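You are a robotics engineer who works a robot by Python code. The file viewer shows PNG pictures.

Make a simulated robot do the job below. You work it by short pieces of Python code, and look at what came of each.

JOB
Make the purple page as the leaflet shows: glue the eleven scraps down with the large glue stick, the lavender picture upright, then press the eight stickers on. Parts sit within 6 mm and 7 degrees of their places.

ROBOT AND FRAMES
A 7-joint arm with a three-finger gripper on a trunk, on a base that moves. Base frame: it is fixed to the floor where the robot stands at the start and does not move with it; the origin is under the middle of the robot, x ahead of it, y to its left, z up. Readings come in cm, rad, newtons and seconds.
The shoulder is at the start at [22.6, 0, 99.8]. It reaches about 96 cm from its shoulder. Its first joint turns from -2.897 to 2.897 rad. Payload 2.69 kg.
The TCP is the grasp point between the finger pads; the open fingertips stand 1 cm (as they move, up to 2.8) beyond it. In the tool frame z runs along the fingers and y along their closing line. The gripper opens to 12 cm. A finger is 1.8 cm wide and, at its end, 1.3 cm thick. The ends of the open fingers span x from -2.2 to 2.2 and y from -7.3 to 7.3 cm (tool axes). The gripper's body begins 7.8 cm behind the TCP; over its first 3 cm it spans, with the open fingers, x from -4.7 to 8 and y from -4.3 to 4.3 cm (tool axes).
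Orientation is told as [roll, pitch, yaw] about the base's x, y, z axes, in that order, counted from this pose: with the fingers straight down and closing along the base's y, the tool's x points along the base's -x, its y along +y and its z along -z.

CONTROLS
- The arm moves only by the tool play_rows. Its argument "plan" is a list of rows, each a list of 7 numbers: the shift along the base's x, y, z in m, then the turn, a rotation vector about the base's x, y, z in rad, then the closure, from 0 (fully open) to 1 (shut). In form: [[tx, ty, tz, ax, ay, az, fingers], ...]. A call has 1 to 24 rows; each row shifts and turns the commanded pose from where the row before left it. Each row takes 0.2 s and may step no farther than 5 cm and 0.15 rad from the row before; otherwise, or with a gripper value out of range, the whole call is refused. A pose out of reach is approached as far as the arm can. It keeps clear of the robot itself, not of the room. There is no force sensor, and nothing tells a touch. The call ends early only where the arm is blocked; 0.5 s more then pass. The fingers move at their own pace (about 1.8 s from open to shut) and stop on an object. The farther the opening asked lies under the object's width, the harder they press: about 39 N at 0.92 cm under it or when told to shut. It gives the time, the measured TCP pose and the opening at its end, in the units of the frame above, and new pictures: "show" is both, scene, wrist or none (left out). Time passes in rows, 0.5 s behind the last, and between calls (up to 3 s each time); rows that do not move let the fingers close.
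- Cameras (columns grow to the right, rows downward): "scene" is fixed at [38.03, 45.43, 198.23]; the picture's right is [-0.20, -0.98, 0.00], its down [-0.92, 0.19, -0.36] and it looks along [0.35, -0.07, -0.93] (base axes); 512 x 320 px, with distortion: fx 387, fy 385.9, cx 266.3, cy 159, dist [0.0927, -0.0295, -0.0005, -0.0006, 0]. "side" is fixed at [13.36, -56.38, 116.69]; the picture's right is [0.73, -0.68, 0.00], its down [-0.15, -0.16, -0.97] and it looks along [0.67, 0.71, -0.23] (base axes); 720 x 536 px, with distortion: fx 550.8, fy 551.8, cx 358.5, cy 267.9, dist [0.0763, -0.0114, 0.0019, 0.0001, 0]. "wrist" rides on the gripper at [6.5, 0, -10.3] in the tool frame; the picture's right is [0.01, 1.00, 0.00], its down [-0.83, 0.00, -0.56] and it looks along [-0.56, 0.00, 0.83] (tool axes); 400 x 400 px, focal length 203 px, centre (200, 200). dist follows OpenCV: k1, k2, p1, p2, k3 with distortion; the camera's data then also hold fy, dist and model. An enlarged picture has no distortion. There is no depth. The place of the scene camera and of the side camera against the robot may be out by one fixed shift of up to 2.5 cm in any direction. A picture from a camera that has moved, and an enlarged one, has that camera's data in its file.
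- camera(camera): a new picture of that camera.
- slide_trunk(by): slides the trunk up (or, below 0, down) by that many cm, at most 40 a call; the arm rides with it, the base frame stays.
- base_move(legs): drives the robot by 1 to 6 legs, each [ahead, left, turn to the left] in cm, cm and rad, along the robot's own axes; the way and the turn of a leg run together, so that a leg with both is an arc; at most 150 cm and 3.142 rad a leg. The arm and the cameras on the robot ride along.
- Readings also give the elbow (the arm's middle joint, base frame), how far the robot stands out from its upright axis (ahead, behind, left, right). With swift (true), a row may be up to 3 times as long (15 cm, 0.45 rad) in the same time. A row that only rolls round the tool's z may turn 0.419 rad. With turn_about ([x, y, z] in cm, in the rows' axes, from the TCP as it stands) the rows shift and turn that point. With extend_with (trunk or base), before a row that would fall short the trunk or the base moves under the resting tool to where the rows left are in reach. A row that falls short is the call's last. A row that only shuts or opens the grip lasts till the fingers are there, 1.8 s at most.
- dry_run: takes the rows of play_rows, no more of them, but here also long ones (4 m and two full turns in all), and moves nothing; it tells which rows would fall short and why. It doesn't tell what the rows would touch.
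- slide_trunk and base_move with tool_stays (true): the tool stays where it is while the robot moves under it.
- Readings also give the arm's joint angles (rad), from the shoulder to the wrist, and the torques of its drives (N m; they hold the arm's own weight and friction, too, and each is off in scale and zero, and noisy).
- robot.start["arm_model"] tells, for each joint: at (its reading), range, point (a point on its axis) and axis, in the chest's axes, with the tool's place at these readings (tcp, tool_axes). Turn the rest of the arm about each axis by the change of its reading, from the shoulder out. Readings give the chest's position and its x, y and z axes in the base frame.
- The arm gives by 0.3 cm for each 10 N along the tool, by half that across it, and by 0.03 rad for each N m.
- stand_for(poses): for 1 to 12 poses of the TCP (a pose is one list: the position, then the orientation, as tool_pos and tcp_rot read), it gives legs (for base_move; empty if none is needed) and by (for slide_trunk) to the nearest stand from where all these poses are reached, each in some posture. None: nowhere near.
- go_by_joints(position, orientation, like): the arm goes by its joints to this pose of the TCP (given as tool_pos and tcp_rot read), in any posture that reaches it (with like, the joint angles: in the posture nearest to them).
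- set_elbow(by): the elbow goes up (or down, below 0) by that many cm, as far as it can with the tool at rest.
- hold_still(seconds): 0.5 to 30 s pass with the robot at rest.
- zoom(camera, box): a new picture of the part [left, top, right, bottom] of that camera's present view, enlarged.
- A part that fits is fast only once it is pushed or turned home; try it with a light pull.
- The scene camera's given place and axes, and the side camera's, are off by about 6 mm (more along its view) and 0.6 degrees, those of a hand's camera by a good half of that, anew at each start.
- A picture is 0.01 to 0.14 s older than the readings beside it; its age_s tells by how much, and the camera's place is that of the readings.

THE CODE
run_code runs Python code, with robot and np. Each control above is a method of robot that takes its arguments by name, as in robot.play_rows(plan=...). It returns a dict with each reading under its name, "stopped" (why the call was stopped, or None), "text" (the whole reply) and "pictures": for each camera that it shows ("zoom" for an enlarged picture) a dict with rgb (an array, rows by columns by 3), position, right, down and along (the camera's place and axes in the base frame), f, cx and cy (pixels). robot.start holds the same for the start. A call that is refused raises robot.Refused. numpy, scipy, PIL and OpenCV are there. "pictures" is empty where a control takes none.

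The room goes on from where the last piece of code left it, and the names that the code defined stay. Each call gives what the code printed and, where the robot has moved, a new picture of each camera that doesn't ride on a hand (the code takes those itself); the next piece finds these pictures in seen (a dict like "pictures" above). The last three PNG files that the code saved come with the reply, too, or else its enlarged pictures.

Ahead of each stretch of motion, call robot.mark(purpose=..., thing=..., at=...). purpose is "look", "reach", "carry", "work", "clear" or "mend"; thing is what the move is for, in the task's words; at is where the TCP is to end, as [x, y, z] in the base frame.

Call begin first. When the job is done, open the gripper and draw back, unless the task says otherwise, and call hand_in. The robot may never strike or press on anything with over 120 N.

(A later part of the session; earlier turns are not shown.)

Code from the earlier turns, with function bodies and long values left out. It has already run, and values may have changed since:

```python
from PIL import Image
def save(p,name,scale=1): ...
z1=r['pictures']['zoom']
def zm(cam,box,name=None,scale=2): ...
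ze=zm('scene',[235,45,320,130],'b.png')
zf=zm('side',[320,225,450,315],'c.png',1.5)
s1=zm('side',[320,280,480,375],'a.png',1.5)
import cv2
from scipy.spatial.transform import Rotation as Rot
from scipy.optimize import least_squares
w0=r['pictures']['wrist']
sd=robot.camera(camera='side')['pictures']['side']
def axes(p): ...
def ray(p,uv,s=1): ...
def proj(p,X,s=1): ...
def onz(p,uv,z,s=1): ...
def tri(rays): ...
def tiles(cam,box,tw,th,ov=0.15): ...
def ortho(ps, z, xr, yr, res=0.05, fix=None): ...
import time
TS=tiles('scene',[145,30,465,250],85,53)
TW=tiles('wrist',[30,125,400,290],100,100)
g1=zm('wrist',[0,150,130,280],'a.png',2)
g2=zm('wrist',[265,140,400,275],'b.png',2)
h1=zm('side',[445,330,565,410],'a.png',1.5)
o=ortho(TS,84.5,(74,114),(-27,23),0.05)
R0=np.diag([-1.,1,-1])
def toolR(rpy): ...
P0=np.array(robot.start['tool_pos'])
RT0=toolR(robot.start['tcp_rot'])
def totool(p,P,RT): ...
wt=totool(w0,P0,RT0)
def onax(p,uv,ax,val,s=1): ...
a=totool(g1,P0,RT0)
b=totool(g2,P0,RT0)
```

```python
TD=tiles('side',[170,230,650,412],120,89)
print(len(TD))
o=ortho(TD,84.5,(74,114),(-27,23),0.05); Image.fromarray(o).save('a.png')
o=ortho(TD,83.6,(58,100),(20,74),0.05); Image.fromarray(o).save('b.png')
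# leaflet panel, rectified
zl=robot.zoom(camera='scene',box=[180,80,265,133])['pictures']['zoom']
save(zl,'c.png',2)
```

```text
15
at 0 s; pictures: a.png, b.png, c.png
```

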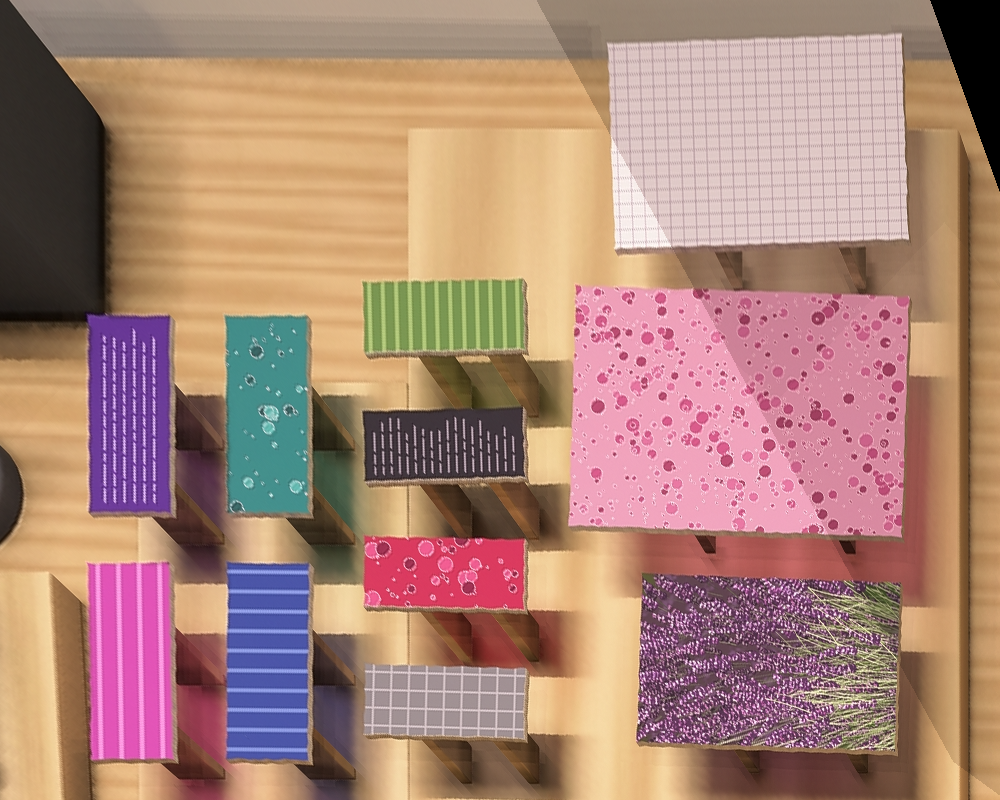

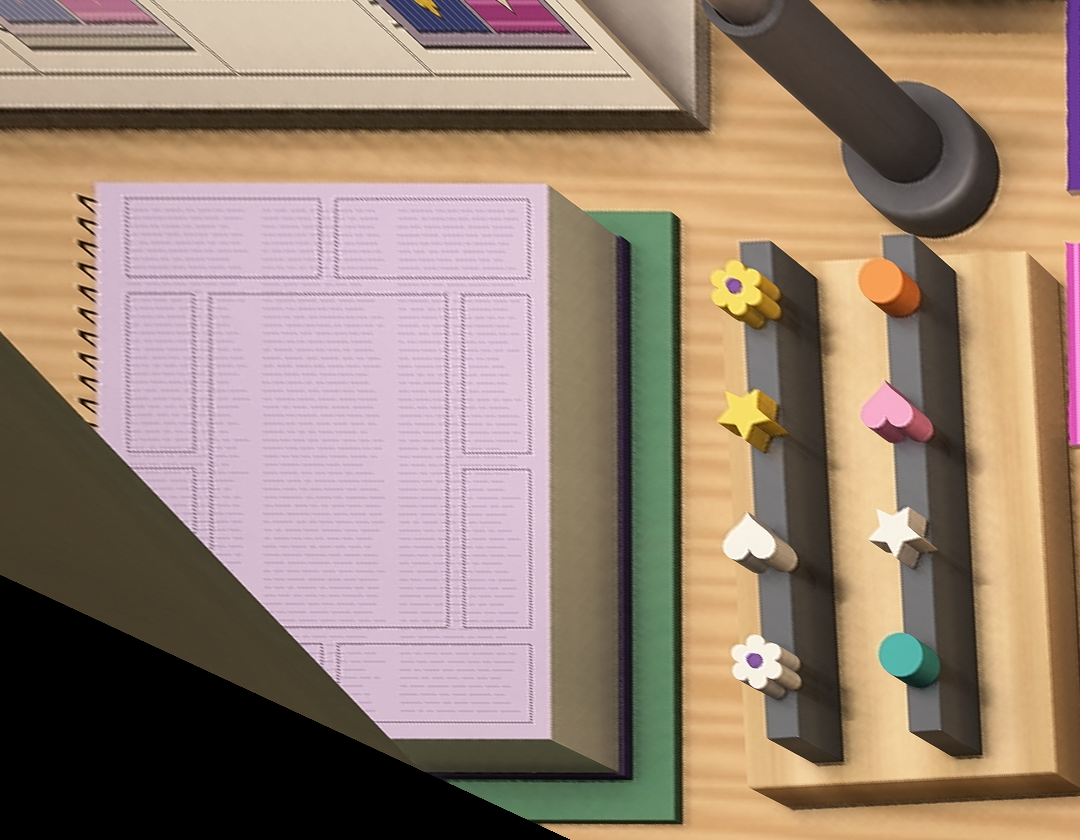

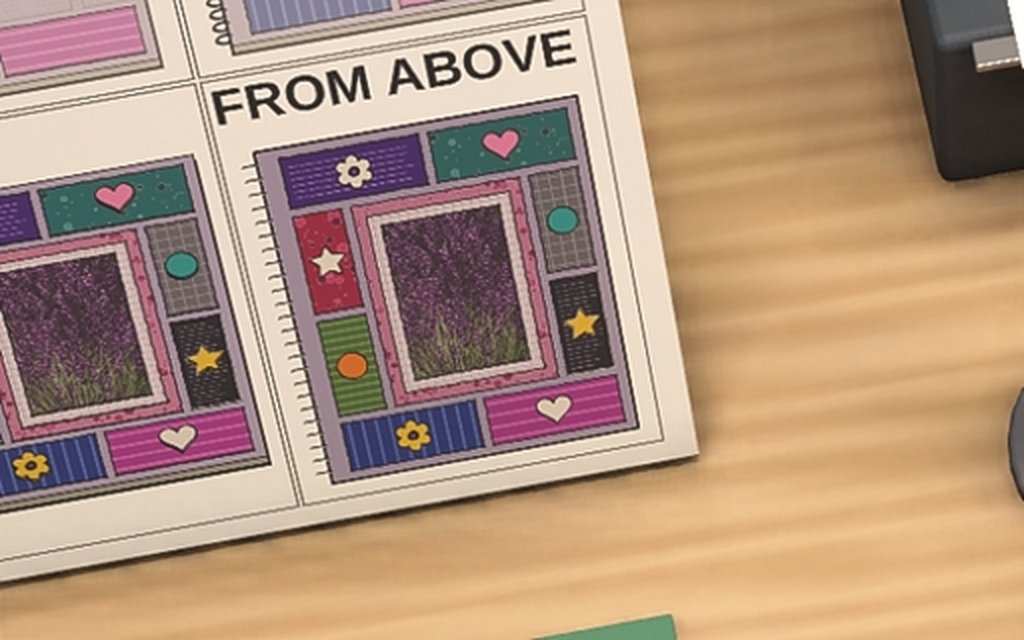

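```python
src=np.float32([(256,152),(577,96),(639,428),(333,483)])/2-0.5
S=36; M=40
dst=np.float32([(M,M),(M+23*S,M),(M+23*S,M+28*S),(M,M+28*S)])-0.5
H=cv2.getPerspectiveTransform(src,dst)
im=cv2.warpPerspective(zl['rgb'],H,(23*S+2*M,28*S+2*M),flags=cv2.INTER_CUBIC)
# page layout (u right of the left edge, v below the top edge), from the printed outlines
LAY={'purple':(6.5,2.8,10,4.2),'teal':(17.1,2.8,10,4.2),'blue':(6.5,25.2,10,4.2),'magenta':(17.1,25.2,10,4.2),
'red':(3.3,9.6,3.6,8.2),'green':(3.3,18.4,3.6,8.2),'grey':(20.3,9.6,3.6,8.2),'black':(20.3,18.4,3.6,8.2),
'pink':(11.8,14,12.2,17),'white':(11.8,14,10.4,15),'lav':(11.8,14,8.5,13.2)}
im2=im.copy()
for k,(u,v,w,h) in LAY.items():
    cv2.rectangle(im2,(int(M+(u-w/2)*S),int(M+(v-h/2)*S)),(int(M+(u+w/2)*S),int(M+(v+h/2)*S)),(0,255,255),1)
    cv2.drawMarker(im2,(int(M+u*S),int(M+v*S)),(0,255,0),cv2.MARKER_CROSS,14,1)
Image.fromarray(im2).save('a.png')
```

```text
at 0 s; pictures: a.png
```

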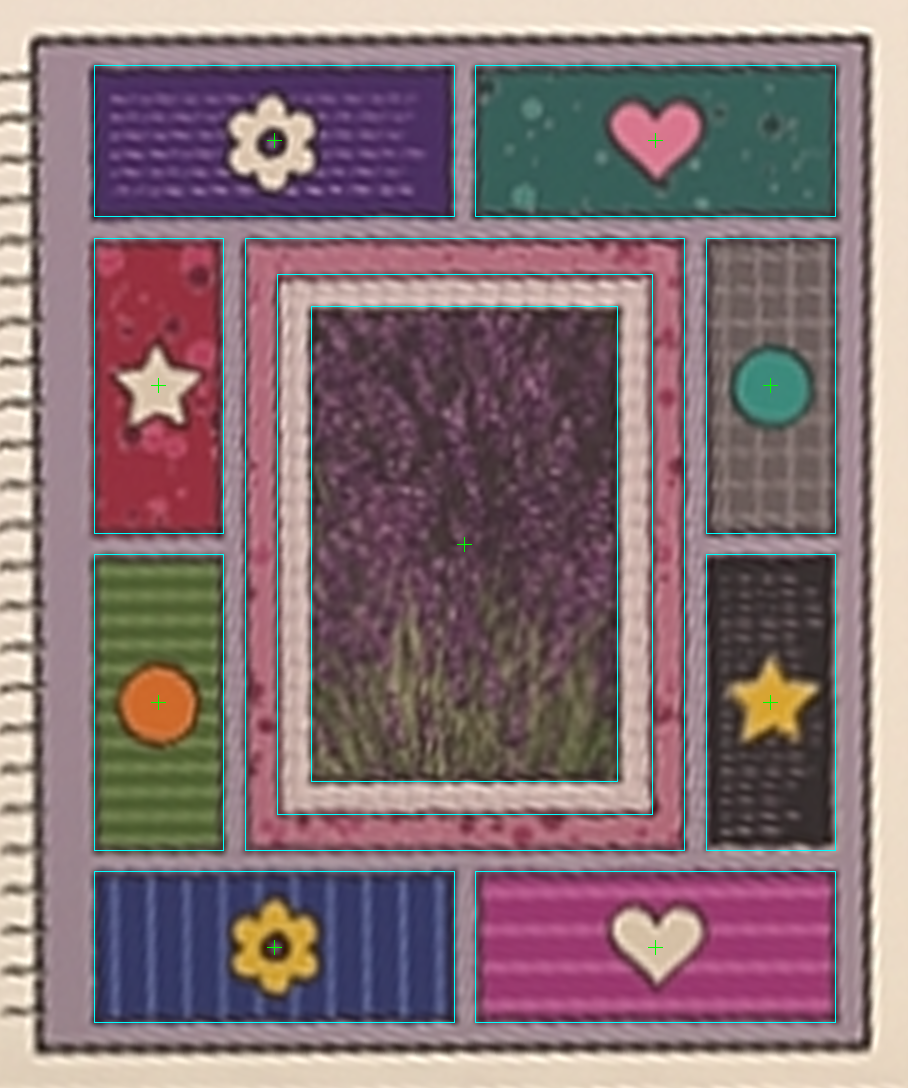

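```python
def px2(c,r): return np.array([114-0.05*r,23-0.05*c])
CARD={'purple':(135,400,10,4.2,0),'teal':(275,400,10,4.2,0),'magenta':(134,650.5,10,4.2,0.4),'blue':(274,651,10,4.2,-0.7),
'green':(457,300.5,3.6,8.2,1.0),'black':(456,431,3.6,8.2,1.6),'red':(455,562,3.6,8.2,-1.4),'grey':(455,692.5,3.6,8.2,-1.7),
'white':(780,123.5,10.4,15,1.9),'pink':(758,397.5,12.2,17,-2),'lav':(787,652.5,8.5,13.2,-2.1)}
def hp(im,s=12):
    g=im.astype(np.float32)@np.float32([.3,.4,.3]); g=np.log(g+20)
    return cv2.GaussianBlur(g,(0,0),1.2)-cv2.GaussianBlur(g,(0,0),s)
def besttile(ps,X,fix=None):
    m=[]
    for p in ps:
        uv=proj(fix(p) if fix else p,X); h,w=p['rgb'].shape[:2]
        m.append(np.min([uv[:,0],w-uv[:,0],uv[:,1],h-uv[:,1]]))
    i=int(np.argmax(m)); return ps[i],m[i]
def patch(ps,c,z,hx,hy,res=0.05,fix=None):
    X=np.array([[c[0]+a*hx,c[1]+b*hy,z] for a in(-1,1) for b in(-1,1)])
    p,m=besttile(ps,X,fix)
    return ortho([p] if m>0 else ps,z,(c[0]-hx,c[0]+hx),(c[1]-hy,c[1]+hy),res,fix)
def ncc(ref,tgt,res=0.05):
    a=hp(ref);b=hp(tgt); r=cv2.matchTemplate(b,a,cv2.TM_CCOEFF_NORMED)
    i,j=np.unravel_index(r.argmax(),r.shape); s=r[i,j]
    if 0<i<r.shape[0]-1 and 0<j<r.shape[1]-1:
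        di=(r[i-1,j]-r[i+1,j])/(2*(r[i-1,j]-2*s+r[i+1,j])); dj=(r[i,j-1]-r[i,j+1])/(2*(r[i,j-1]-2*s+r[i,j+1]))
    else: return np.zeros(2),0
    return -np.array([i+di-(r.shape[0]-1)/2,j+dj-(r.shape[1]-1)/2])*res,float(s)
# texture spots on the scraps (scene-picture frame, z=84.5)
SPOT=[px2(*a) for a in [(135,335),(135,470),(275,345),(275,400),(275,465),(410,562),(495,562),(410,431),(500,431),(630,310),(630,470),(760,400),(890,320),(885,480),(700,605),(880,620),(690,660)]]
OBS=[]
for k,c in enumerate(SPOT):
    ref=patch(TS,c,84.5,1.4,1.4)
    row=[]
    for nm,T,z in(('side',TD,84.5),('w0',TW,83.5)):
        tg=patch(T,c,z,4.5,4.5); d,s=ncc(ref,tg); row.append((nm,d,round(s,2)))
    print(k,c,row)
```

```text
0 [97.25 16.25] [('side', array([-0.779,  0.32 ]), 0.87), ('w0', array([-1.731,  0.037]), 0.88)]
1 [90.5  16.25] [('side', array([-0.666,  0.263]), 0.88), ('w0', array([-1.596,  0.023]), 0.78)]
2 [96.75  9.25] [('side', array([-0.764,  0.441]), 0.88), ('w0', array([-1.721,  0.076]), 0.93)]
3 [94.    9.25] [('side', array([-0.724,  0.426]), 0.95), ('w0', array([-1.678,  0.071]), 0.97)]
4 [90.75  9.25] [('side', array([-0.667,  0.382]), 0.92), ('w0', array([-1.612,  0.047]), 0.81)]
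5 [85.9  2.5] [('side', array([-0.586,  0.523]), 0.92), ('w0', array([-1.546,  0.115]), 0.77)]
6 [85.9  -1.75] [('side', array([-0.596,  0.61 ]), 0.83), ('w0', array([-1.542,  0.142]), 0.85)]
7 [92.45  2.5 ] [('side', array([-0.692,  0.578]), 0.84), ('w0', array([-1.649,  0.145]), 0.9)]
8 [92.45 -2.  ] [('side', array([-0.683,  0.668]), 0.9), ('w0', array([-1.631,  0.178]), 0.89)]
9 [98.5 -8.5] [('side', array([-0.779,  0.836]), 0.97), ('w0', array([-1.726,  0.243]), 0.95)]
10 [90.5 -8.5] [('side', array([-0.657,  0.78 ]), 0.94), ('w0', array([-1.607,  0.199]), 0.9)]
11 [ 94. -15.] [('side', array([-0.706,  0.998]), 0.92), ('w0', array([-1.646,  0.308]), 0.95)]
12 [ 98.  -21.5] [('side', array([-0.776,  1.163]), 0.95), ('w0', array([-1.702,  0.404]), 0.91)]
13 [ 90.   -21.25] [('side', array([-0.649,  1.103]), 0.92), ('w0', array([1.847, 1.244]), 0.33)]
14 [ 83.75 -12.  ] [('side', array([-0.537,  0.812]), 0.92), ('w0', array([-1.513,  0.178]), 0.91)]
15 [ 83. -21.] [('side', array([-0.524,  1.037]), 0.91), ('w0', array([0., 0.]), 0)]
16 [ 81.  -11.5] [('side', array([-0.498,  0.78 ]), 0.89), ('w0', array([-1.48 ,  0.169]), 0.63)]
at 0 s; pictures: none, as the robot has not moved
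```

```python
def pp(c,r): return np.array([100-0.05*r,74-0.05*c])
def ncoord(p,X):
    c=axes(p)@(np.array(X,float)-p['position']); return c[:2]/c[2]
def nuv(p,uv,s=1):
    o,d=ray(p,uv,s); return ncoord(p,o+d)
OBS=[]  # (point, view, normalized xy, sigma)
PT={}   # name -> [group, x,y]
GZ={'card':83.5,'page':82.6,'stk':83.0,'tray':82.3,'rail':82.7,'table':81.8}
VIEW={'scene':TS[0],'side':TD[0],'w0':TW[0]}
WV={'w0':(P0,RT0)}
def addobs(name,grp,view,X,sig=0.0003):
    if name not in PT: PT[name]=[grp,X[0],X[1]]
    OBS.append((name,view,ncoord(VIEW[view],X),sig))
for k,c in enumerate(SPOT):
    ref=patch(TS,c,84.5,1.4,1.4); addobs(f'c{k}','card','scene',[*c,84.5])
    for nm,T,z in(('side',TD,84.5),('w0',TW,83.5)):
        d,s=ncc(ref,patch(T,c,z,4.5,4.5))
        if s>0.75: addobs(f'c{k}','card',nm,[*(c+d),z],0.0003 if nm=='side' else 0.0005)
PSPOT=[pp(*a) for a in [(329,280),(457,280),(200,280),(457,457),(457,634),(520,705),(520,205),(140,205),(329,205),(200,457),(200,634),(329,634),(138,705),(329,705)]]
for k,c in enumerate(PSPOT):
    ref=patch(TS,c,83.6,1.3,1.3); addobs(f'p{k}','page','scene',[*c,83.6]); row=[]
    for nm,T,z,off in(('side',TD,83.6,(0,0)),('w0',TW,82.6,(-1.2,0))):
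        c2=c+off; d,s=ncc(ref,patch(T,c2,z,2.2,2.2)); row.append((d,round(s,2)))
        if s>0.6: addobs(f'p{k}','page',nm,[*(c2+d),z],0.0003 if nm=='side' else 0.0005)
    print(k,c,row)
```

```text
0 [86.   57.55] [(array([-0.26 ,  0.084]), 0.95), (array([0., 0.]), 0)]
1 [86.   51.15] [(array([-0.252,  0.162]), 0.93), (array([-0.325,  0.705]), 0.13)]
2 [86. 64.] [(array([-0.267, -0.027]), 0.95), (array([0., 0.]), 0)]
3 [77.15 51.15] [(array([-0.145,  0.079]), 0.95), (array([0., 0.]), 0)]
4 [68.3  51.15] [(array([-0.03 ,  0.001]), 0.97), (array([-0.146,  0.026]), 0.96)]
5 [64.75 48.  ] [(array([0.037, 0.03 ]), 0.6), (array([-0.12 ,  0.057]), 0.55)]
6 [89.75 48.  ] [(array([-0.285,  0.276]), 0.8), (array([0., 0.]), 0)]
7 [89.75 67.  ] [(array([-0.315, -0.03 ]), 0.83), (array([0., 0.]), 0)]
8 [89.75 57.55] [(array([-0.307,  0.108]), 0.83), (array([-0.605, -0.518]), 0.16)]
9 [77.15 64.  ] [(array([-0.149, -0.114]), 0.91), (array([0., 0.]), 0)]
10 [68.3 64. ] [(array([0., 0.]), 0), (array([0., 0.]), 0)]
11 [68.3  57.55] [(array([0., 0.]), 0), (array([0., 0.]), 0)]
12 [64.75 67.1 ] [(array([0., 0.]), 0), (array([0., 0.]), 0)]
13 [64.75 57.55] [(array([ 0.789, -0.115]), 0.14), (array([0., 0.]), 0)]
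at 0 s; pictures: none, as the robot has not moved
```

```python
def pw(c,r): return np.array([120-0.07*r,60-0.07*c])
STK0={'yflower':((771.5,299),(734,286),(360,538.5)),'orange':((916.5,293),(883,281),(460,535)),
'wflower':((788.5,674),(755,660.5),None),'tealdot':((933.5,667),(902,654),(471.5,791)),
'ystar':((778,425),(745,412),None),'wstar':((928,543.5),(895,530.5),(468,705))}
for k,(a,b,c) in STK0.items():
    addobs(k,'stk','scene',[*pp(*a),83.6],0.0005); addobs(k,'stk','side',[*pp(*b),83.6],0.0005)
    if c: addobs(k,'stk','w0',[*pw(*c),84.3],0.001)
# rail top corners
for k,a,b in [('r1',(752,239),(740,243)),('r2',(783,238),(771,241)),('r3',(896,233),(883,236)),('r4',(928,232),(913,235)),('r5',(774,740),(767,738)),('r6',(806,739),(798,737)),('r7',(918,734),(910,732)),('r8',(950,733),(941,730))]:
    addobs(k,'rail','scene',[*pp(*a),83.6],0.0007); addobs(k,'rail','side',[*pp(*b),83.6],0.0007)
# scrap tray top corners
addobs('t1','tray','scene',[*px2(347,33),84.5],0.0007); addobs('t1','tray','side',[*px2(409,129),84.5],0.0007)
addobs('t2','tray','scene',[*px2(925,773),84.5],0.0007); PT['t2']=['tray',*px2(925,773)]; OBS.append(('t2','side',nuv(h1,(783,728),1.5),0.0007))
addobs('t3','tray','scene',[*px2(55,772),84.5],0.0007); OBS.append(('t3','side',nuv(s1,(14,397),1.5),0.0007)); addobs('t3','tray','w0',[*pw(580,674),84.3],0.001)
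addobs('t4','tray','scene',[*px2(342,773),84.5],0.0007); OBS.append(('t4','side',nuv(s1,(375,533),1.5),0.0007)); addobs('t4','tray','w0',[*pw(772,675),84.3],0.001)
# nominal hand camera in the tool frame (mean of readings later)
HC={'position':np.array([6.5,0,-10.3]),'A':np.array([wt['right'],wt['down'],wt['along']])}
FING=[(nuv(g1,(610,124),2),(0.9,-6,1)),(nuv(g1,(654,272),2),(-0.9,-6,1)),(nuv(g2,(166,72),2),(2.2,6,1)),(nuv(g2,(125,222),2),(0.4,6,1)),(nuv(g2,(104,290),2),(-0.4,6,1)),(nuv(g2,(73,418),2),(-2.2,6,1))]
def rv(v): return Rot.from_rotvec(v).as_matrix()
SOL={}
def runBA(usefing=True,psig=0.08,rsig=0.002):
    cnt={}
    for o in OBS: cnt[o[0]]=cnt.get(o[0],0)+1
    obs=[o for o in OBS if cnt[o[0]]>1]
    names=[n for n in PT if cnt.get(n,0)>1]; groups=list(GZ); wv=list(WV)
    ni={n:i for i,n in enumerate(names)}; gi=np.array([groups.index(PT[n][0]) for n in names])
    views=['scene','side']+wv
    oi=np.array([ni[o[0]] for o in obs]); ov=np.array([views.index(o[1]) for o in obs]); oxy=np.array([o[2] for o in obs]); osg=np.array([o[3] for o in obs])
    n0=18+6*len(wv)
    x0=np.r_[np.zeros(n0),[GZ[g] for g in groups],np.array([PT[n][1:] for n in names]).ravel()]
    def cams(x):
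        C=[];A=[]
        for i,v in enumerate(['scene','side']):
            C.append(VIEW[v]['position']+x[6*i:6*i+3]); A.append(axes(VIEW[v])@rv(x[6*i+3:6*i+6]).T)
        hp_=HC['position']+x[12:15]; hA=HC['A']@rv(x[15:18]).T
        for j,v in enumerate(wv):
            P,RT=WV[v]; d=x[18+6*j:24+6*j]; RT=rv(d[3:])@RT; P=P+d[:3]
            C.append(P+RT@hp_); A.append(hA@RT.T)
        return np.array(C),np.array(A),hp_,hA
    def res(x):
        C,A,hp_,hA=cams(x); z=x[n0:n0+len(groups)]; X=np.c_[x[n0+len(groups):].reshape(-1,2),z[gi]]
        c=np.einsum('nij,nj->ni',A[ov],X[oi]-C[ov]); r=[((c[:,:2]/c[:,2:]-oxy)/osg[:,None]).ravel()]
        r+=[(x[0:3]+x[6:9])/2/1.5,(x[0:3]-x[6:9])/0.8,x[3:6]/0.008,x[9:12]/0.008,x[12:15]/0.3,x[15:18]/0.005,(z-x0[n0:n0+len(groups)])/5]
        for j in range(len(wv)): r+=[x[18+6*j:21+6*j]/psig,x[21+6*j:24+6*j]/rsig]
        if usefing:
            for xy,F in FING:
                c=hA@(np.array(F)-hp_); r.append((c[:2]/c[2]-xy)/0.012)
        return np.concatenate(r)
    s=least_squares(res,x0,x_scale='jac',loss='soft_l1',f_scale=2); x=s.x
    C,A,hp_,hA=cams(x); cov=np.linalg.pinv(s.jac.T@s.jac); sd_=np.sqrt(np.diag(cov))
    for i,g in enumerate(groups): GZ[g]=x[n0+i]
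    for n,xy in zip(names,x[n0+len(groups):].reshape(-1,2)): PT[n][1:]=list(xy)
    SOL.update(C=dict(zip(views,C)),A=dict(zip(views,A)),hp=hp_,hA=hA,x=x)
    rr=res(x)[:2*len(obs)].reshape(-1,2)
    print('scene',x[:3],np.degrees(x[3:6]),'side',x[6:9],np.degrees(x[9:12])); print('hand',x[12:15],sd_[12:15],np.degrees(x[15:18]))
    print({g:(round(GZ[g],2),round(sd_[n0+i],2)) for i,g in enumerate(groups)})
    for i,v in enumerate(views): print(v,'rms',np.sqrt((rr[ov==i]**2).mean()).round(2),(ov==i).sum(), x[18+6*(i-2):24+6*(i-2)] if i>1 else '')
    print('worst',[(obs[i][0],obs[i][1],rr[i].round(1)) for i in np.argsort(-np.abs(rr).max(1))[:4]])
def fixer(view):
    def f(p):
        q=dict(p); q['position']=SOL['C'][view]; q['right'],q['down'],q['along']=SOL['A'][view]; return q
    return f
runBA()
print({k:np.round(v[1:],2) for k,v in PT.items() if k[0] in 'tyow'})
```

```text
scene [-0.765 -0.297 -0.628] [0.291 0.182 0.185] side [-1.67  -0.726  0.38 ] [-0.003  0.144  0.025]
hand [ 0.079  0.353 -0.37 ] [0.089 0.078 0.128] [-0.074 -0.278 -0.105]
{'card': (np.float64(84.21), np.float64(0.3)), 'page': (np.float64(83.51), np.float64(0.31)), 'stk': (np.float64(83.98), np.float64(0.3)), 'tray': (np.float64(82.4), np.float64(0.31)), 'rail': (np.float64(83.57), np.float64(0.3)), 'table': (np.float64(81.8), np.float64(5.0))}
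scene rms 0.2 44 
side rms 0.22 44 
w0 rms 0.24 21 [ 0.003  0.001 -0.001  0.    -0.001  0.   ]
worst [('orange', 'side', array([-0.9, -0.4])), ('t1', 'side', array([-0.2,  0.8])), ('orange', 'w0', array([-0.3,  0.6])), ('t4', 'w0', array([-0.4,  0.6]))]
{'yflower': array([83.46, 35.98]), 'orange': array([83.77, 28.77]), 'wflower': array([64.92, 35.07]), 'tealdot': array([65.27, 27.87]), 'ystar': array([77.26, 35.6 ]), 'wstar': array([71.42, 28.16]), 't1': array([112.06,   5.81]), 't2': array([ 74.76, -23.43]), 't3': array([74.74, 20.34]), 't4': array([74.7 ,  5.94])}
at 0 s; pictures: none, as the robot has not moved
```

```python
AM=robot.start['arm_model']; Q0=np.array(AM['at']); QR=np.array(AM['range']); JP=np.array(AM['point']); JA=np.array(AM['axis']); JA/=np.linalg.norm(JA,axis=1)[:,None]
TCP0=np.array(AM['tcp']); u_,s_,vt_=np.linalg.svd(np.array(AM['tool_axes']).T); TA0=u_@vt_
def rod(a,t):
    K=np.array([[0,-a[2],a[1]],[a[2],0,-a[0]],[-a[1],a[0],0]]); return np.eye(3)+np.sin(t)*K+(1-np.cos(t))*K@K
def fk(q,full=False):
    R=np.eye(3); t=np.zeros(3); pts=[];axs=[]
    for i in range(7):
        pts.append(R@JP[i]+t); axs.append(R@JA[i])
        Ri=rod(JA[i],q[i]-Q0[i]); t=t+R@(JP[i]-Ri@JP[i]); R=R@Ri
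    P=R@TCP0+t; RT=R@TA0
    if full: return P,RT,np.array(pts),np.array(axs)
    return P,RT
def jac(q):
    P,RT,pts,axs=fk(q,True); return P,RT,np.r_[np.cross(axs,P-pts).T,axs.T],pts
QM=QR.mean(1); QH=(QR[:,1]-QR[:,0])/2
def ik(P,RT,q,it=60,ns=0.15):
    q=np.array(q,float)
    for k in range(it):
        p,R,J,_=jac(q); e=np.r_[(P-p)/30,Rot.from_matrix(RT@R.T).as_rotvec()]; J=J.copy(); J[:3]/=30
        Ji=J.T@np.linalg.inv(J@J.T+1e-4*np.eye(6)); dq=Ji@e
        if k<it-12:
            u=(q-QM)/QH; g=-ns*u**7; dq+=(np.eye(7)-Ji@J)@g
        dq*=min(1,0.3/max(1e-9,np.abs(dq).max())); q=np.clip(q+dq,QR[:,0],QR[:,1])
    p,R=fk(q); return q,np.linalg.norm(P-p)+30*np.linalg.norm(Rot.from_matrix(RT@R.T).as_rotvec())
print(fk(np.zeros(7),True))
fs=fixer('scene')
o=ortho(TS,GZ['card'],(74,114),(-27,23),0.05,fs); Image.fromarray(o).save('a.png')
o=ortho(TS,GZ['page'],(58,100),(20,74),0.05,fs); Image.fromarray(o).save('b.png')
def sc2w(xy,z0,z):
    o=SOL['C']['scene']; n=ncoord(VIEW['scene'],[*xy,z0]); d=SOL['A']['scene'].T@np.r_[n,1]; return o+d*(z-o[2])/d[2]
for k,(c,r_,w,h,a) in CARD.items(): print(k,sc2w(px2(c,r_),84.5,GZ['card']))
print([sc2w(pp(*a),83.6,GZ['page']) for a in[(94,176),(554,177),(551,738),(91,737)]])
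```

```text
(array([  9.986,  -0.008, -95.532]), array([[-1., -0.,  0.],
       [-0.,  1., -0.],
       [-0., -0., -1.]]), array([[ 10.   ,   0.   ,  10.   ],
       [ 10.   ,   0.   ,   0.   ],
       [ 10.   ,   0.004, -10.8  ],
       [ 13.523,   0.001, -35.997],
       [  9.992,  -0.003, -47.516],
       [  9.989,  -0.003, -71.992],
       [  9.984,  -0.008, -78.992]]), array([[ 0.,  0., -1.],
       [ 0., -1.,  0.],
       [-0., -0., -1.],
       [ 0., -1.,  0.],
       [ 0., -0., -1.],
       [ 0., -1.,  0.],
       [ 0., -0., -1.]]))
purple [92.64  16.874 84.213]
teal [92.645  9.926 84.213]
magenta [80.202 16.874 84.213]
blue [80.186  9.924 84.213]
green [97.587  0.922 84.213]
black [91.115  0.943 84.213]
red [84.615  0.964 84.213]
grey [78.138  0.935 84.213]
white [106.364 -15.034  84.213]
pink [ 92.788 -14.011  84.213]
lav [ 80.146 -15.508  84.213]
[array([89.723, 69.629, 83.506]), array([89.694, 46.744, 83.506]), array([61.831, 46.805, 83.506]), array([61.832, 69.708, 83.506])]
at 0 s; pictures: a.png, b.png
```

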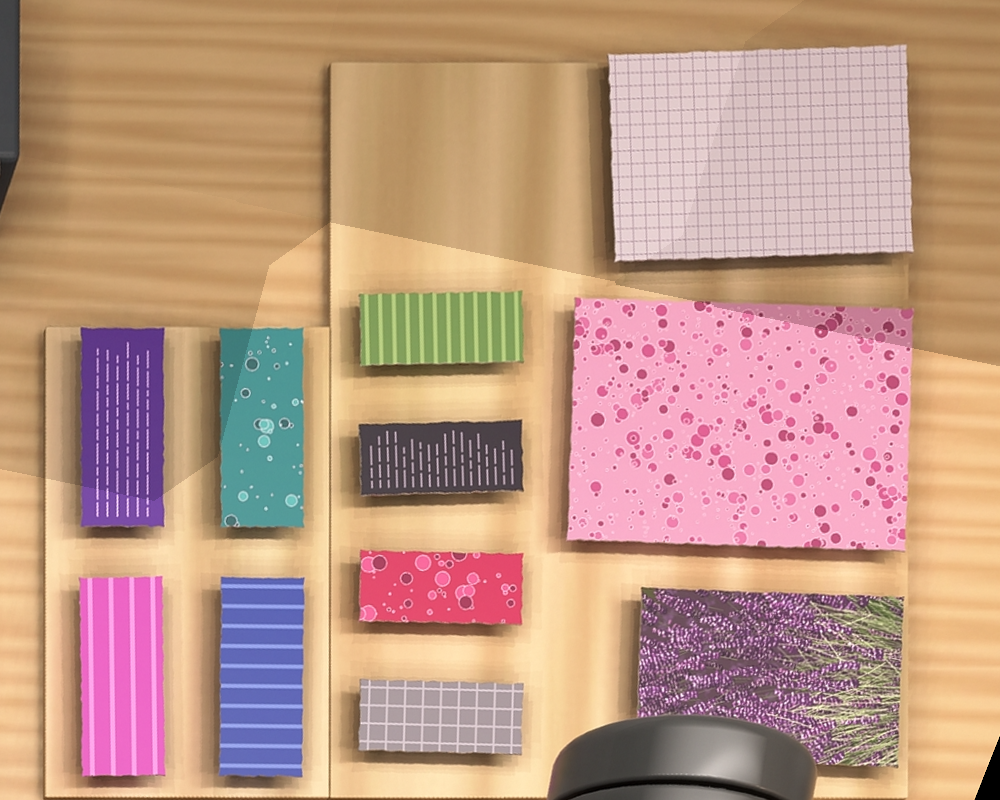

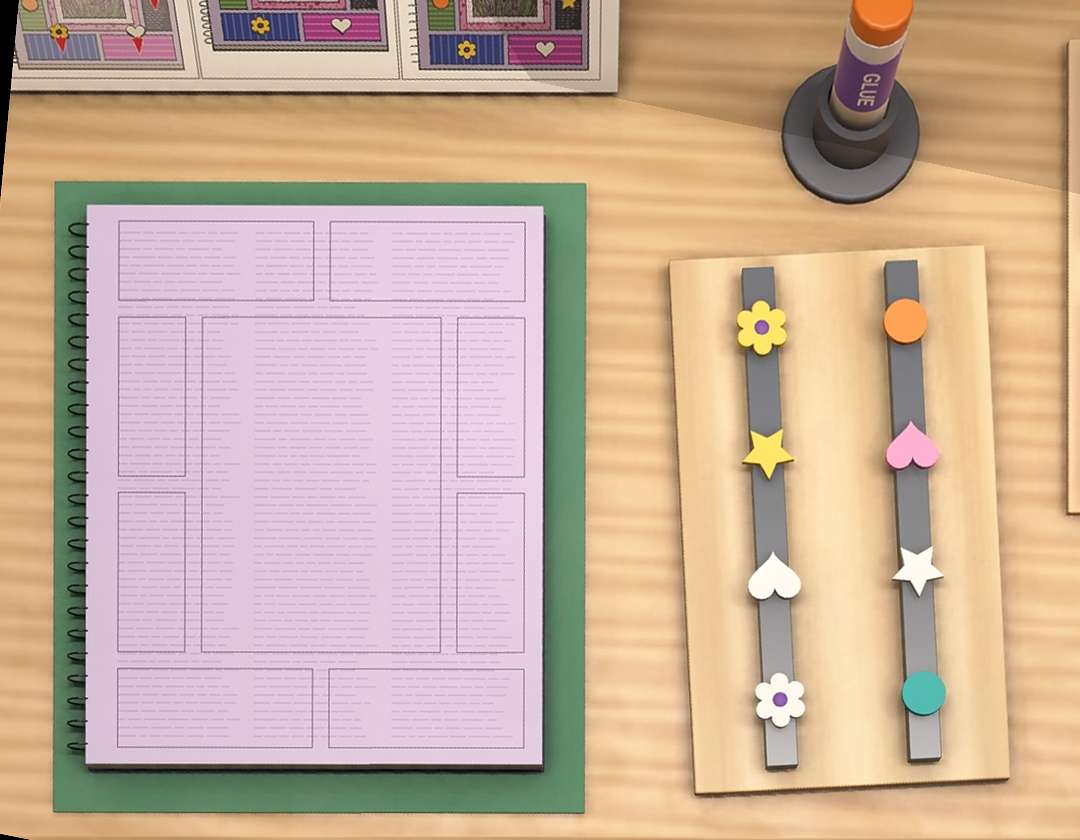

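```python
def Rz(a): return rv([0,0,np.radians(a)])
def Rx(a): return rv([np.radians(a),0,0])
def Ry(a): return rv([0,np.radians(a),0])
def V(yaw): return Rz(yaw)@R0
def SIDE(yaw,al,skew=0):  # thumb below; card plane tilted al deg, tool turned by skew within that plane
    return Rz(yaw)@Rx(-al)@Rz(skew)@Rx(90)@R0
rng=np.random.default_rng(0)
seeds=[Q0]+[QM+QH*rng.uniform(-.8,.8,7) for _ in range(5)]
def bestq(P,RT,ch):
    best=None
    for s in seeds:
        q,e=ik(np.array(P)-ch,RT,s,45)
        if e<0.1:
            m=np.min(np.minimum(q-QR[:,0],QR[:,1]-q)); el=fk(q,True)[2][3]+ch
            if el[2]>92 and (best is None or m>best[0]): best=(m,q,el)
    return best
TP={'white':([106.4,-15,85.6],V(90)),'whiteUp':([104,-13,93],V(90)),'green':([97.6,0.9,86.7],V(0)),'purplePl':([87,63,86.5],V(-90)),'stkNear':([65.3,27.9,86.2],V(0)),'stkNearUp':([65.3,27.9,93],V(0)),'glue':([94,31,103],V(0)),
'pinch0':([92.5,-24.5,85],SIDE(0,15)),'pinch25':([91.3,-24.5,85],SIDE(0,15,-25)),'lay0':([65,58,86],SIDE(-90,12)),'lay25':([65,59,86],SIDE(-90,12,-25))}
t0=time.time()
for bx,by,tz in [(24,10,0),(24,14,0),(22,6,0),(24,0,0)]:
    ch=np.array([12.6+bx,by,99.8+tz]); print(bx,by,tz)
    for k,(P,RT) in TP.items():
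        b=bestq(P,RT,ch); print('   ',k,None if b is None else (round(b[0],2),b[1].round(2),b[2].round(0)))
print(time.time()-t0)
```

```text
24 10 0
    white (np.float64(0.34), array([-0.14,  1.82,  1.72,  1.07,  1.28,  1.56,  0.66]), array([ 82.,  11., 108.]))
    whiteUp (np.float64(0.25), array([-0.22,  1.92,  1.62,  1.16,  1.23,  1.67,  0.62]), array([ 80.,  14., 112.]))
    green (np.float64(0.38), array([-0.69,  1.78,  1.49,  1.7 ,  1.35,  1.62,  2.12]), array([ 76.,  30., 108.]))
    purplePl (np.float64(0.35), array([-1.39,  1.81,  1.71,  0.94, -1.85, -1.6 ,  2.04]), array([ 56.,  44., 108.]))
    stkNear (np.float64(0.02), array([-2.1 ,  1.79,  1.25,  2.55, -1.96, -1.57, -0.49]), array([ 32.,  42., 109.]))
    stkNearUp (np.float64(0.11), array([-2.09,  1.83,  1.04,  2.46, -2.14, -1.68, -0.47]), array([ 32.,  41., 111.]))
    glue (np.float64(0.16), array([ 0.4 ,  2.  , -1.32,  1.46, -1.15,  1.84, -1.97]), array([ 78.,   1., 116.]))
    pinch0 None
    pinch25 (np.float64(0.39), array([ 1.45,  1.72, -2.15,  1.05,  0.2 ,  1.55,  2.61]), array([ 54., -25., 103.]))
    lay0 (np.float64(0.32), array([-2.55,  1.68,  1.89,  1.85, -0.1 ,  0.7 ,  0.28]), array([ 19.,  33., 103.]))
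    lay25 (np.float64(0.56), array([-2.3 ,  1.55,  1.79,  1.39,  0.13,  1.32,  0.09]), array([25., 39., 98.]))
24 14 0
    white (np.float64(0.36), array([ 0.93,  1.81, -1.73,  0.96,  1.85, -1.58, -1.56]), array([ 70., -12., 108.]))
    whiteUp (np.float64(0.26), array([ 0.99,  1.91, -1.63,  1.06,  1.9 , -1.68, -1.49]), array([ 68., -13., 112.]))
    green (np.float64(0.38), array([-0.6 ,  1.79,  1.5 ,  1.66,  1.35,  1.62,  2.06]), array([ 78.,  31., 108.]))
    purplePl (np.float64(0.34), array([-1.46,  1.83,  1.68,  1.14, -1.85, -1.58,  1.9 ]), array([ 54.,  48., 109.]))
    stkNear None
    stkNearUp (np.float64(0.04), array([-2.01,  1.83,  0.99,  2.52, -2.19, -1.67, -0.62]), array([ 35.,  46., 111.]))
    glue (np.float64(0.17), array([ 0.51,  2.  , -1.3 ,  1.52, -1.14,  1.84, -2.01]), array([ 77.,   1., 116.]))
    pinch0 None
    pinch25 (np.float64(0.3), array([ 1.37,  1.65, -2.14,  0.79,  0.17,  1.71,  2.65]), array([ 57., -21., 101.]))
    lay0 (np.float64(0.25), array([-2.62,  1.71,  1.9 ,  1.99, -0.13,  0.64,  0.32]), array([ 17.,  35., 104.]))
    lay25 (np.float64(0.47), array([-2.39,  1.57,  1.81,  1.58,  0.12,  1.23,  0.1 ]), array([23., 41., 99.]))
22 6 0
    white (np.float64(0.34), array([-0.19,  1.82,  1.72,  1.04,  1.28,  1.57,  0.74]), array([ 80.,   9., 108.]))
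    whiteUp (np.float64(0.25), array([-0.28,  1.92,  1.62,  1.13,  1.24,  1.67,  0.71]), array([ 78.,  12., 112.]))
    green (np.float64(0.38), array([-0.74,  1.78,  1.5 ,  1.64,  1.36,  1.63,  2.23]), array([ 73.,  27., 107.]))
    purplePl (np.float64(0.35), array([-0.71,  1.77, -1.8 ,  0.45, -1.28,  1.65, -0.42]), array([ 69.,  32., 106.]))
    stkNear (np.float64(0.14), array([-2.08,  1.79,  1.31,  2.43, -1.91, -1.57, -0.38]), array([ 31.,  38., 109.]))
    stkNearUp (np.float64(0.22), array([-2.07,  1.84,  1.12,  2.34, -2.07, -1.69, -0.36]), array([ 31.,  38., 111.]))
    glue (np.float64(0.16), array([ 0.26,  2.  , -1.38,  1.31, -1.19,  1.85, -2.  ]), array([ 77.,   1., 115.]))
    pinch0 None
    pinch25 (np.float64(0.4), array([ 1.44,  1.77, -2.16,  1.19,  0.24,  1.43,  2.6 ]), array([ 52., -29., 105.]))
    lay0 (np.float64(0.43), array([-2.43,  1.66,  1.88,  1.7 , -0.09,  0.74,  0.24]), array([ 19.,  32., 102.]))
    lay25 (np.float64(0.62), array([-2.17,  1.52,  1.77,  1.19,  0.13,  1.39,  0.08]), array([27., 38., 97.]))
24 0 0
    white (np.float64(0.34), array([-0.39,  1.83,  1.67,  1.26,  1.3 ,  1.56,  0.71]), array([ 80.,  10., 109.]))
    whiteUp (np.float64(0.25), array([-0.47,  1.91,  1.55,  1.32,  1.25,  1.67,  0.7 ]), array([ 78.,  12., 112.]))
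    green (np.float64(0.38), array([ 0.87,  1.78, -1.49,  1.73, -1.35,  1.62, -2.26]), array([ 72., -25., 108.]))
    purplePl None
    stkNear (np.float64(0.24), array([ 0.23,  1.8 , -1.35,  2.33, -1.25,  1.56, -1.02]), array([ 81.,  -5., 109.]))
    stkNearUp (np.float64(0.29), array([ 0.23,  1.87, -1.19,  2.25, -1.1 ,  1.66, -1.05]), array([ 80.,  -5., 112.]))
    glue (np.float64(0.16), array([ 0.11,  2.01, -1.41,  1.24, -1.2 ,  1.85, -1.92]), array([ 79.,  -0., 115.]))
    pinch0 (np.float64(0.23), array([ 1.22,  1.72, -2.15,  1.01,  0.09,  1.78,  2.66]), array([ 62., -33., 103.]))
    pinch25 (np.float64(0.32), array([ 1.52,  1.85, -2.16,  1.49,  0.28,  1.26,  2.54]), array([ 51., -35., 108.]))
    lay0 (np.float64(0.52), array([-2.34,  1.62,  1.86,  1.44, -0.04,  0.9 ,  0.19]), array([ 24.,  28., 100.]))
    lay25 (np.float64(0.37), array([-1.98,  1.49,  1.73,  0.74,  0.15,  1.64,  0.1 ]), array([36., 34., 96.]))
18.958367347717285
at 0 s; pictures: none, as the robot has not moved
```

```python
fs=fixer('scene'); fd=fixer('side')
gt,e=tri([ray(fs(ze),(493,398),2),ray(fd(zf),(303,181),1.5)]); print('glue top',gt,e)
gb,e=tri([ray(fs(ze),(488.5,538),2),ray(fd(zf),(304,616),1.5)]); print('holder disc top',gb,e)
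def atxy(p,uv,xy,s=1):
    o,d=ray(p,uv,s); t=np.dot(np.array(xy)-o[:2],d[:2])/np.dot(d[:2],d[:2]); return o+d*t
for nm,uv in [('knob low L',(252,233)),('knob low R',(355,233)),('body L',(253,450)),('body R',(355,450)),('rim L',(233,505)),('rim R',(377,505)),('in L',(245,506)),('in R',(363,506)),('discL',(177,634)),('discR',(431,634))]:
    print(nm,atxy(fd(zf),uv,gt[:2],1.5))
print('leaflet top corners',tri([ray(fs(z1),(423,21)),ray(fd(sd),(375,174))]))
print({k:robot.start[k] for k in ['tool_pos','tcp_rot','joint angles','joint torques','gripper_width']})
```

```text
glue top [93.996 31.292 94.492] [0.04, 0.04]
holder disc top [93.942 31.284 82.381] [0.01, 0.01]
knob low L [92.954 32.239 93.061]
knob low R [94.979 30.355 93.054]
body L [92.951 32.242 87.058]
body R [94.979 30.356 87.05 ]
rim L [92.537 32.607 85.52 ]
rim R [95.406 29.936 85.509]
in L [92.782 32.392 85.489]
in R [95.135 30.203 85.479]
discL [91.351 33.615 81.893]
discR [96.445 28.877 81.871]
leaflet top corners (array([111.148,  43.006, 108.271]), [0.15, 0.15])
{'tool_pos': [55.66, 14.36, 111.03], 'tcp_rot': [0.001, 0.0, -0.001], 'joint angles': [0.726, 2.11, -0.977, 1.812, -0.859, 1.922, -1.756], 'joint torques': [1.03, 11.3, 6.69, -4.5, 0.03, 0.03, 0.06], 'gripper_width': 12.01}
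at 0 s; pictures: none, as the robot has not moved
```

```python
def ori(o): return Rz(o[0])@Rx(o[1])@R0
ST={'P':np.array([55.55,14.25,110.9]),'o':np.array([0.,0.]),'w':12.0}
LOG=[]
def cl(w): return float(np.clip(1-w/12,0,1))
def plan(way,vmax=4.6,acc=1.3,wmax=0.14,start=None):
    """way: list of dict(p, r=blend radius, o=(yaw,tilt) reached here, w=opening asked from here on, v=speed limit on the leg to here)"""
    st=start or ST
    pts=[st['P']]+[np.array(w['p'],float) for w in way]; n=len(pts)
    D=[pts[0]]; mark=[0]; vl=[way[0].get('v',vmax)]
    def line(a,b,v):
        m=max(2,int(np.linalg.norm(b-a)/0.05))
        for t in np.linspace(0,1,m+1)[1:]: D.append(a+(b-a)*t); vl.append(v)
    for i in range(1,n):
        v=way[i-1].get('v',vmax)
        if i==n-1: line(D[-1],pts[i],v); mark.append(len(D)-1); break
        a,b,c=pts[i-1:i+2]; r=way[i-1].get('r',0)
        r1=min(r,np.linalg.norm(b-D[-1])*0.999); r2=min(r,np.linalg.norm(c-b)*(0.999 if i==n-2 or way[i].get('r',0)==0 else 0.6))
        if r==0:
            line(D[-1],b,v); mark.append(len(D)-1)
            if way[i-1].get('stop'): vl[-1]=0.05
            continue
        p1=b+(a-b)/np.linalg.norm(a-b)*r1; p2=b+(c-b)/np.linalg.norm(c-b)*r2
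        line(D[-1],p1,v); m=max(4,int((r1+r2)/0.05)); k0=len(D); v2=way[i].get('v',vmax)
        for t in np.linspace(0,1,m+1)[1:]: D.append((1-t)**2*p1+2*t*(1-t)*b+t*t*p2); vl.append(max(v,v2) if True else v)
        mark.append(k0+m//2)
    D=np.array(D); vl=np.array(vl,float); ds=np.linalg.norm(np.diff(D,axis=0),axis=1)+1e-9; s=np.r_[0,np.cumsum(ds)]
    ks=[0]+[s[mark[i+1]] for i,w in enumerate(way) if 'o' in w]; ko=[st['o']]+[np.array(w['o'],float) for w in way if 'o' in w]; ko=np.array(ko)
    O=np.stack([np.interp(s,ks,ko[:,j]) for j in range(2)],1)
    da=np.radians(np.linalg.norm(np.diff(O,axis=0),axis=1)); lim=np.minimum(vl,np.r_[np.minimum(wmax*ds/(da+1e-12),99),99])
    T=np.diff(D,axis=0)/ds[:,None]; kap=np.r_[0,np.linalg.norm(np.diff(T,axis=0),axis=1)/(ds[1:]+ds[:-1])*2,0]; kap[np.r_[False,(ds[1:]<1e-3)|(ds[:-1]<1e-3),False]]=0
    lim=np.minimum(lim,np.maximum(0.6,np.sqrt(2.0*acc/(kap+1e-9)))); v=lim.copy(); v[0]=min(v[0],0.35); v[-1]=min(v[-1],0.25)
    for i in range(1,len(v)): v[i]=min(v[i],np.sqrt(v[i-1]**2+2*acc*ds[i-1]))
    for i in range(len(v)-2,-1,-1): v[i]=min(v[i],np.sqrt(v[i+1]**2+2*acc*ds[i]))
    t=np.r_[0,np.cumsum(2*ds/(v[1:]+v[:-1]))]; N=max(1,int(np.ceil(t[-1]-0.02))); tt=np.linspace(0,t[-1],N+1)[1:]
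    out=[]
    for x in tt:
        w=st['w']
        for i,wp in enumerate(way):
            if 'w' in wp and x>=t[mark[i+1]]-1e-6: w=wp['w']
            if 'w0' in wp and x>t[mark[i]]: w=wp['w0']
        out.append((np.array([np.interp(x,t,D[:,j]) for j in range(3)]),np.array([np.interp(x,t,O[:,j]) for j in range(2)]),w))
    return out
def endst(seq): return dict(P=seq[-1][0],o=seq[-1][1],w=seq[-1][2])
def hold(seq,n,w=None):
    p,o,w_=seq[-1] if seq else (ST['P'],ST['o'],ST['w']); return seq+[(p,o,w_ if w is None else w)]*n
def then(seq,way,**k): return seq+plan(way,start=endst(seq) if seq else None,**k)
def torows(seq):
    P=ST['P'];R=ori(ST['o']); rows=[]
    for p,o,w in seq:
        R2=ori(o); rows.append([float(x) for x in[*((p-P)/100),*Rot.from_matrix(R2@R.T).as_rotvec(),cl(w)]]); P=p;R=R2
    return rows
def dry(seq):
    rows=torows(seq); print(len(rows),'rows; max step',round(max(np.linalg.norm(r[:3]) for r in rows)*100,2),round(max(np.linalg.norm(r[3:6]) for r in rows),3))
    print(robot.dry_run(plan=rows[:24])['text'])
def report(r,tag=''):
    LOG.append((tag,dict(ST),{k:v for k,v in r.items() if k not in('pictures','text')}))
    q=np.array(r['joint angles']); p,R,J,_=jac(q)
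    print(tag,'t',r['time_s'],'cmd',ST['P'].round(2),ST['o'].round(1),'err',(np.array(r['tool_pos'])-ST['P']).round(2),'rot',Rot.from_matrix(toolR(r['tcp_rot'])@ori(ST['o']).T).as_rotvec().round(3),'w',r['gripper_width'],'stopped',r['stopped'])
    print('    q',q.round(2),'elbow',r['elbow'],'tau',r['joint torques'],'cmd-fk',(ST['P']-p).round(2),'trunk',r['trunk travel left (down, up)'])
def play(seq,tag='',**k):
    for i in range(0,len(seq),24):
        part=seq[i:i+24]; r=robot.play_rows(plan=torows(part),**k); ST.update(endst(part)); report(r,tag)
        if r['stopped'] or 'short' in r['text']: print(r['text']); raise RuntimeError('stopped')
    return r
robot.mark(purpose='reach',thing='large glue stick',at=[75.6,36.3,110.9])
r=robot.base_move(legs=[[20,22,0]]); print(r['text'])
w1=robot.camera(camera='wrist')['pictures']['wrist']; print({k:v for k,v in w1.items() if k!='rgb'}); save(w1,'a.png',2)
```

```text
time_s: 2.6
tool_pos: [75.54, 36.82, 110.92]
tcp_rot: [0.001, 0.0, -0.001]
gripper_width: 12.01
joint angles: [0.726, 2.11, -0.977, 1.812, -0.859, 1.922, -1.756]
joint torques: [1.39, 10.99, 6.46, -4.36, 0.05, 0.03, 0.1]
elbow: [66.94, 4.91, 120.09]
trunk travel left (down, up): [-57.5, 3.8]
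robot x, y, heading: [20.11, 22.94, -0.001]
stands out: [60.3, 30.6, 30.6, 30.6]
chest position: [32.46, 22.52, 99.87]
chest axes: [[1.0, 0.0003, -0.0002], [-0.0003, 1.0, -0.0001], [0.0002, 0.0001, 1.0]]
{'position': array([ 68.86,  36.65, 121.28]), 'right': array([-0.007,  1.   ,  0.001]), 'down': array([0.83 , 0.005, 0.557]), 'along': array([ 0.557,  0.005, -0.83 ]), 'f': 203.1, 'cx': 200.0, 'cy': 200.0, 'age_s': 0.095}
at 3 s; pictures: scene, side, a.png
```

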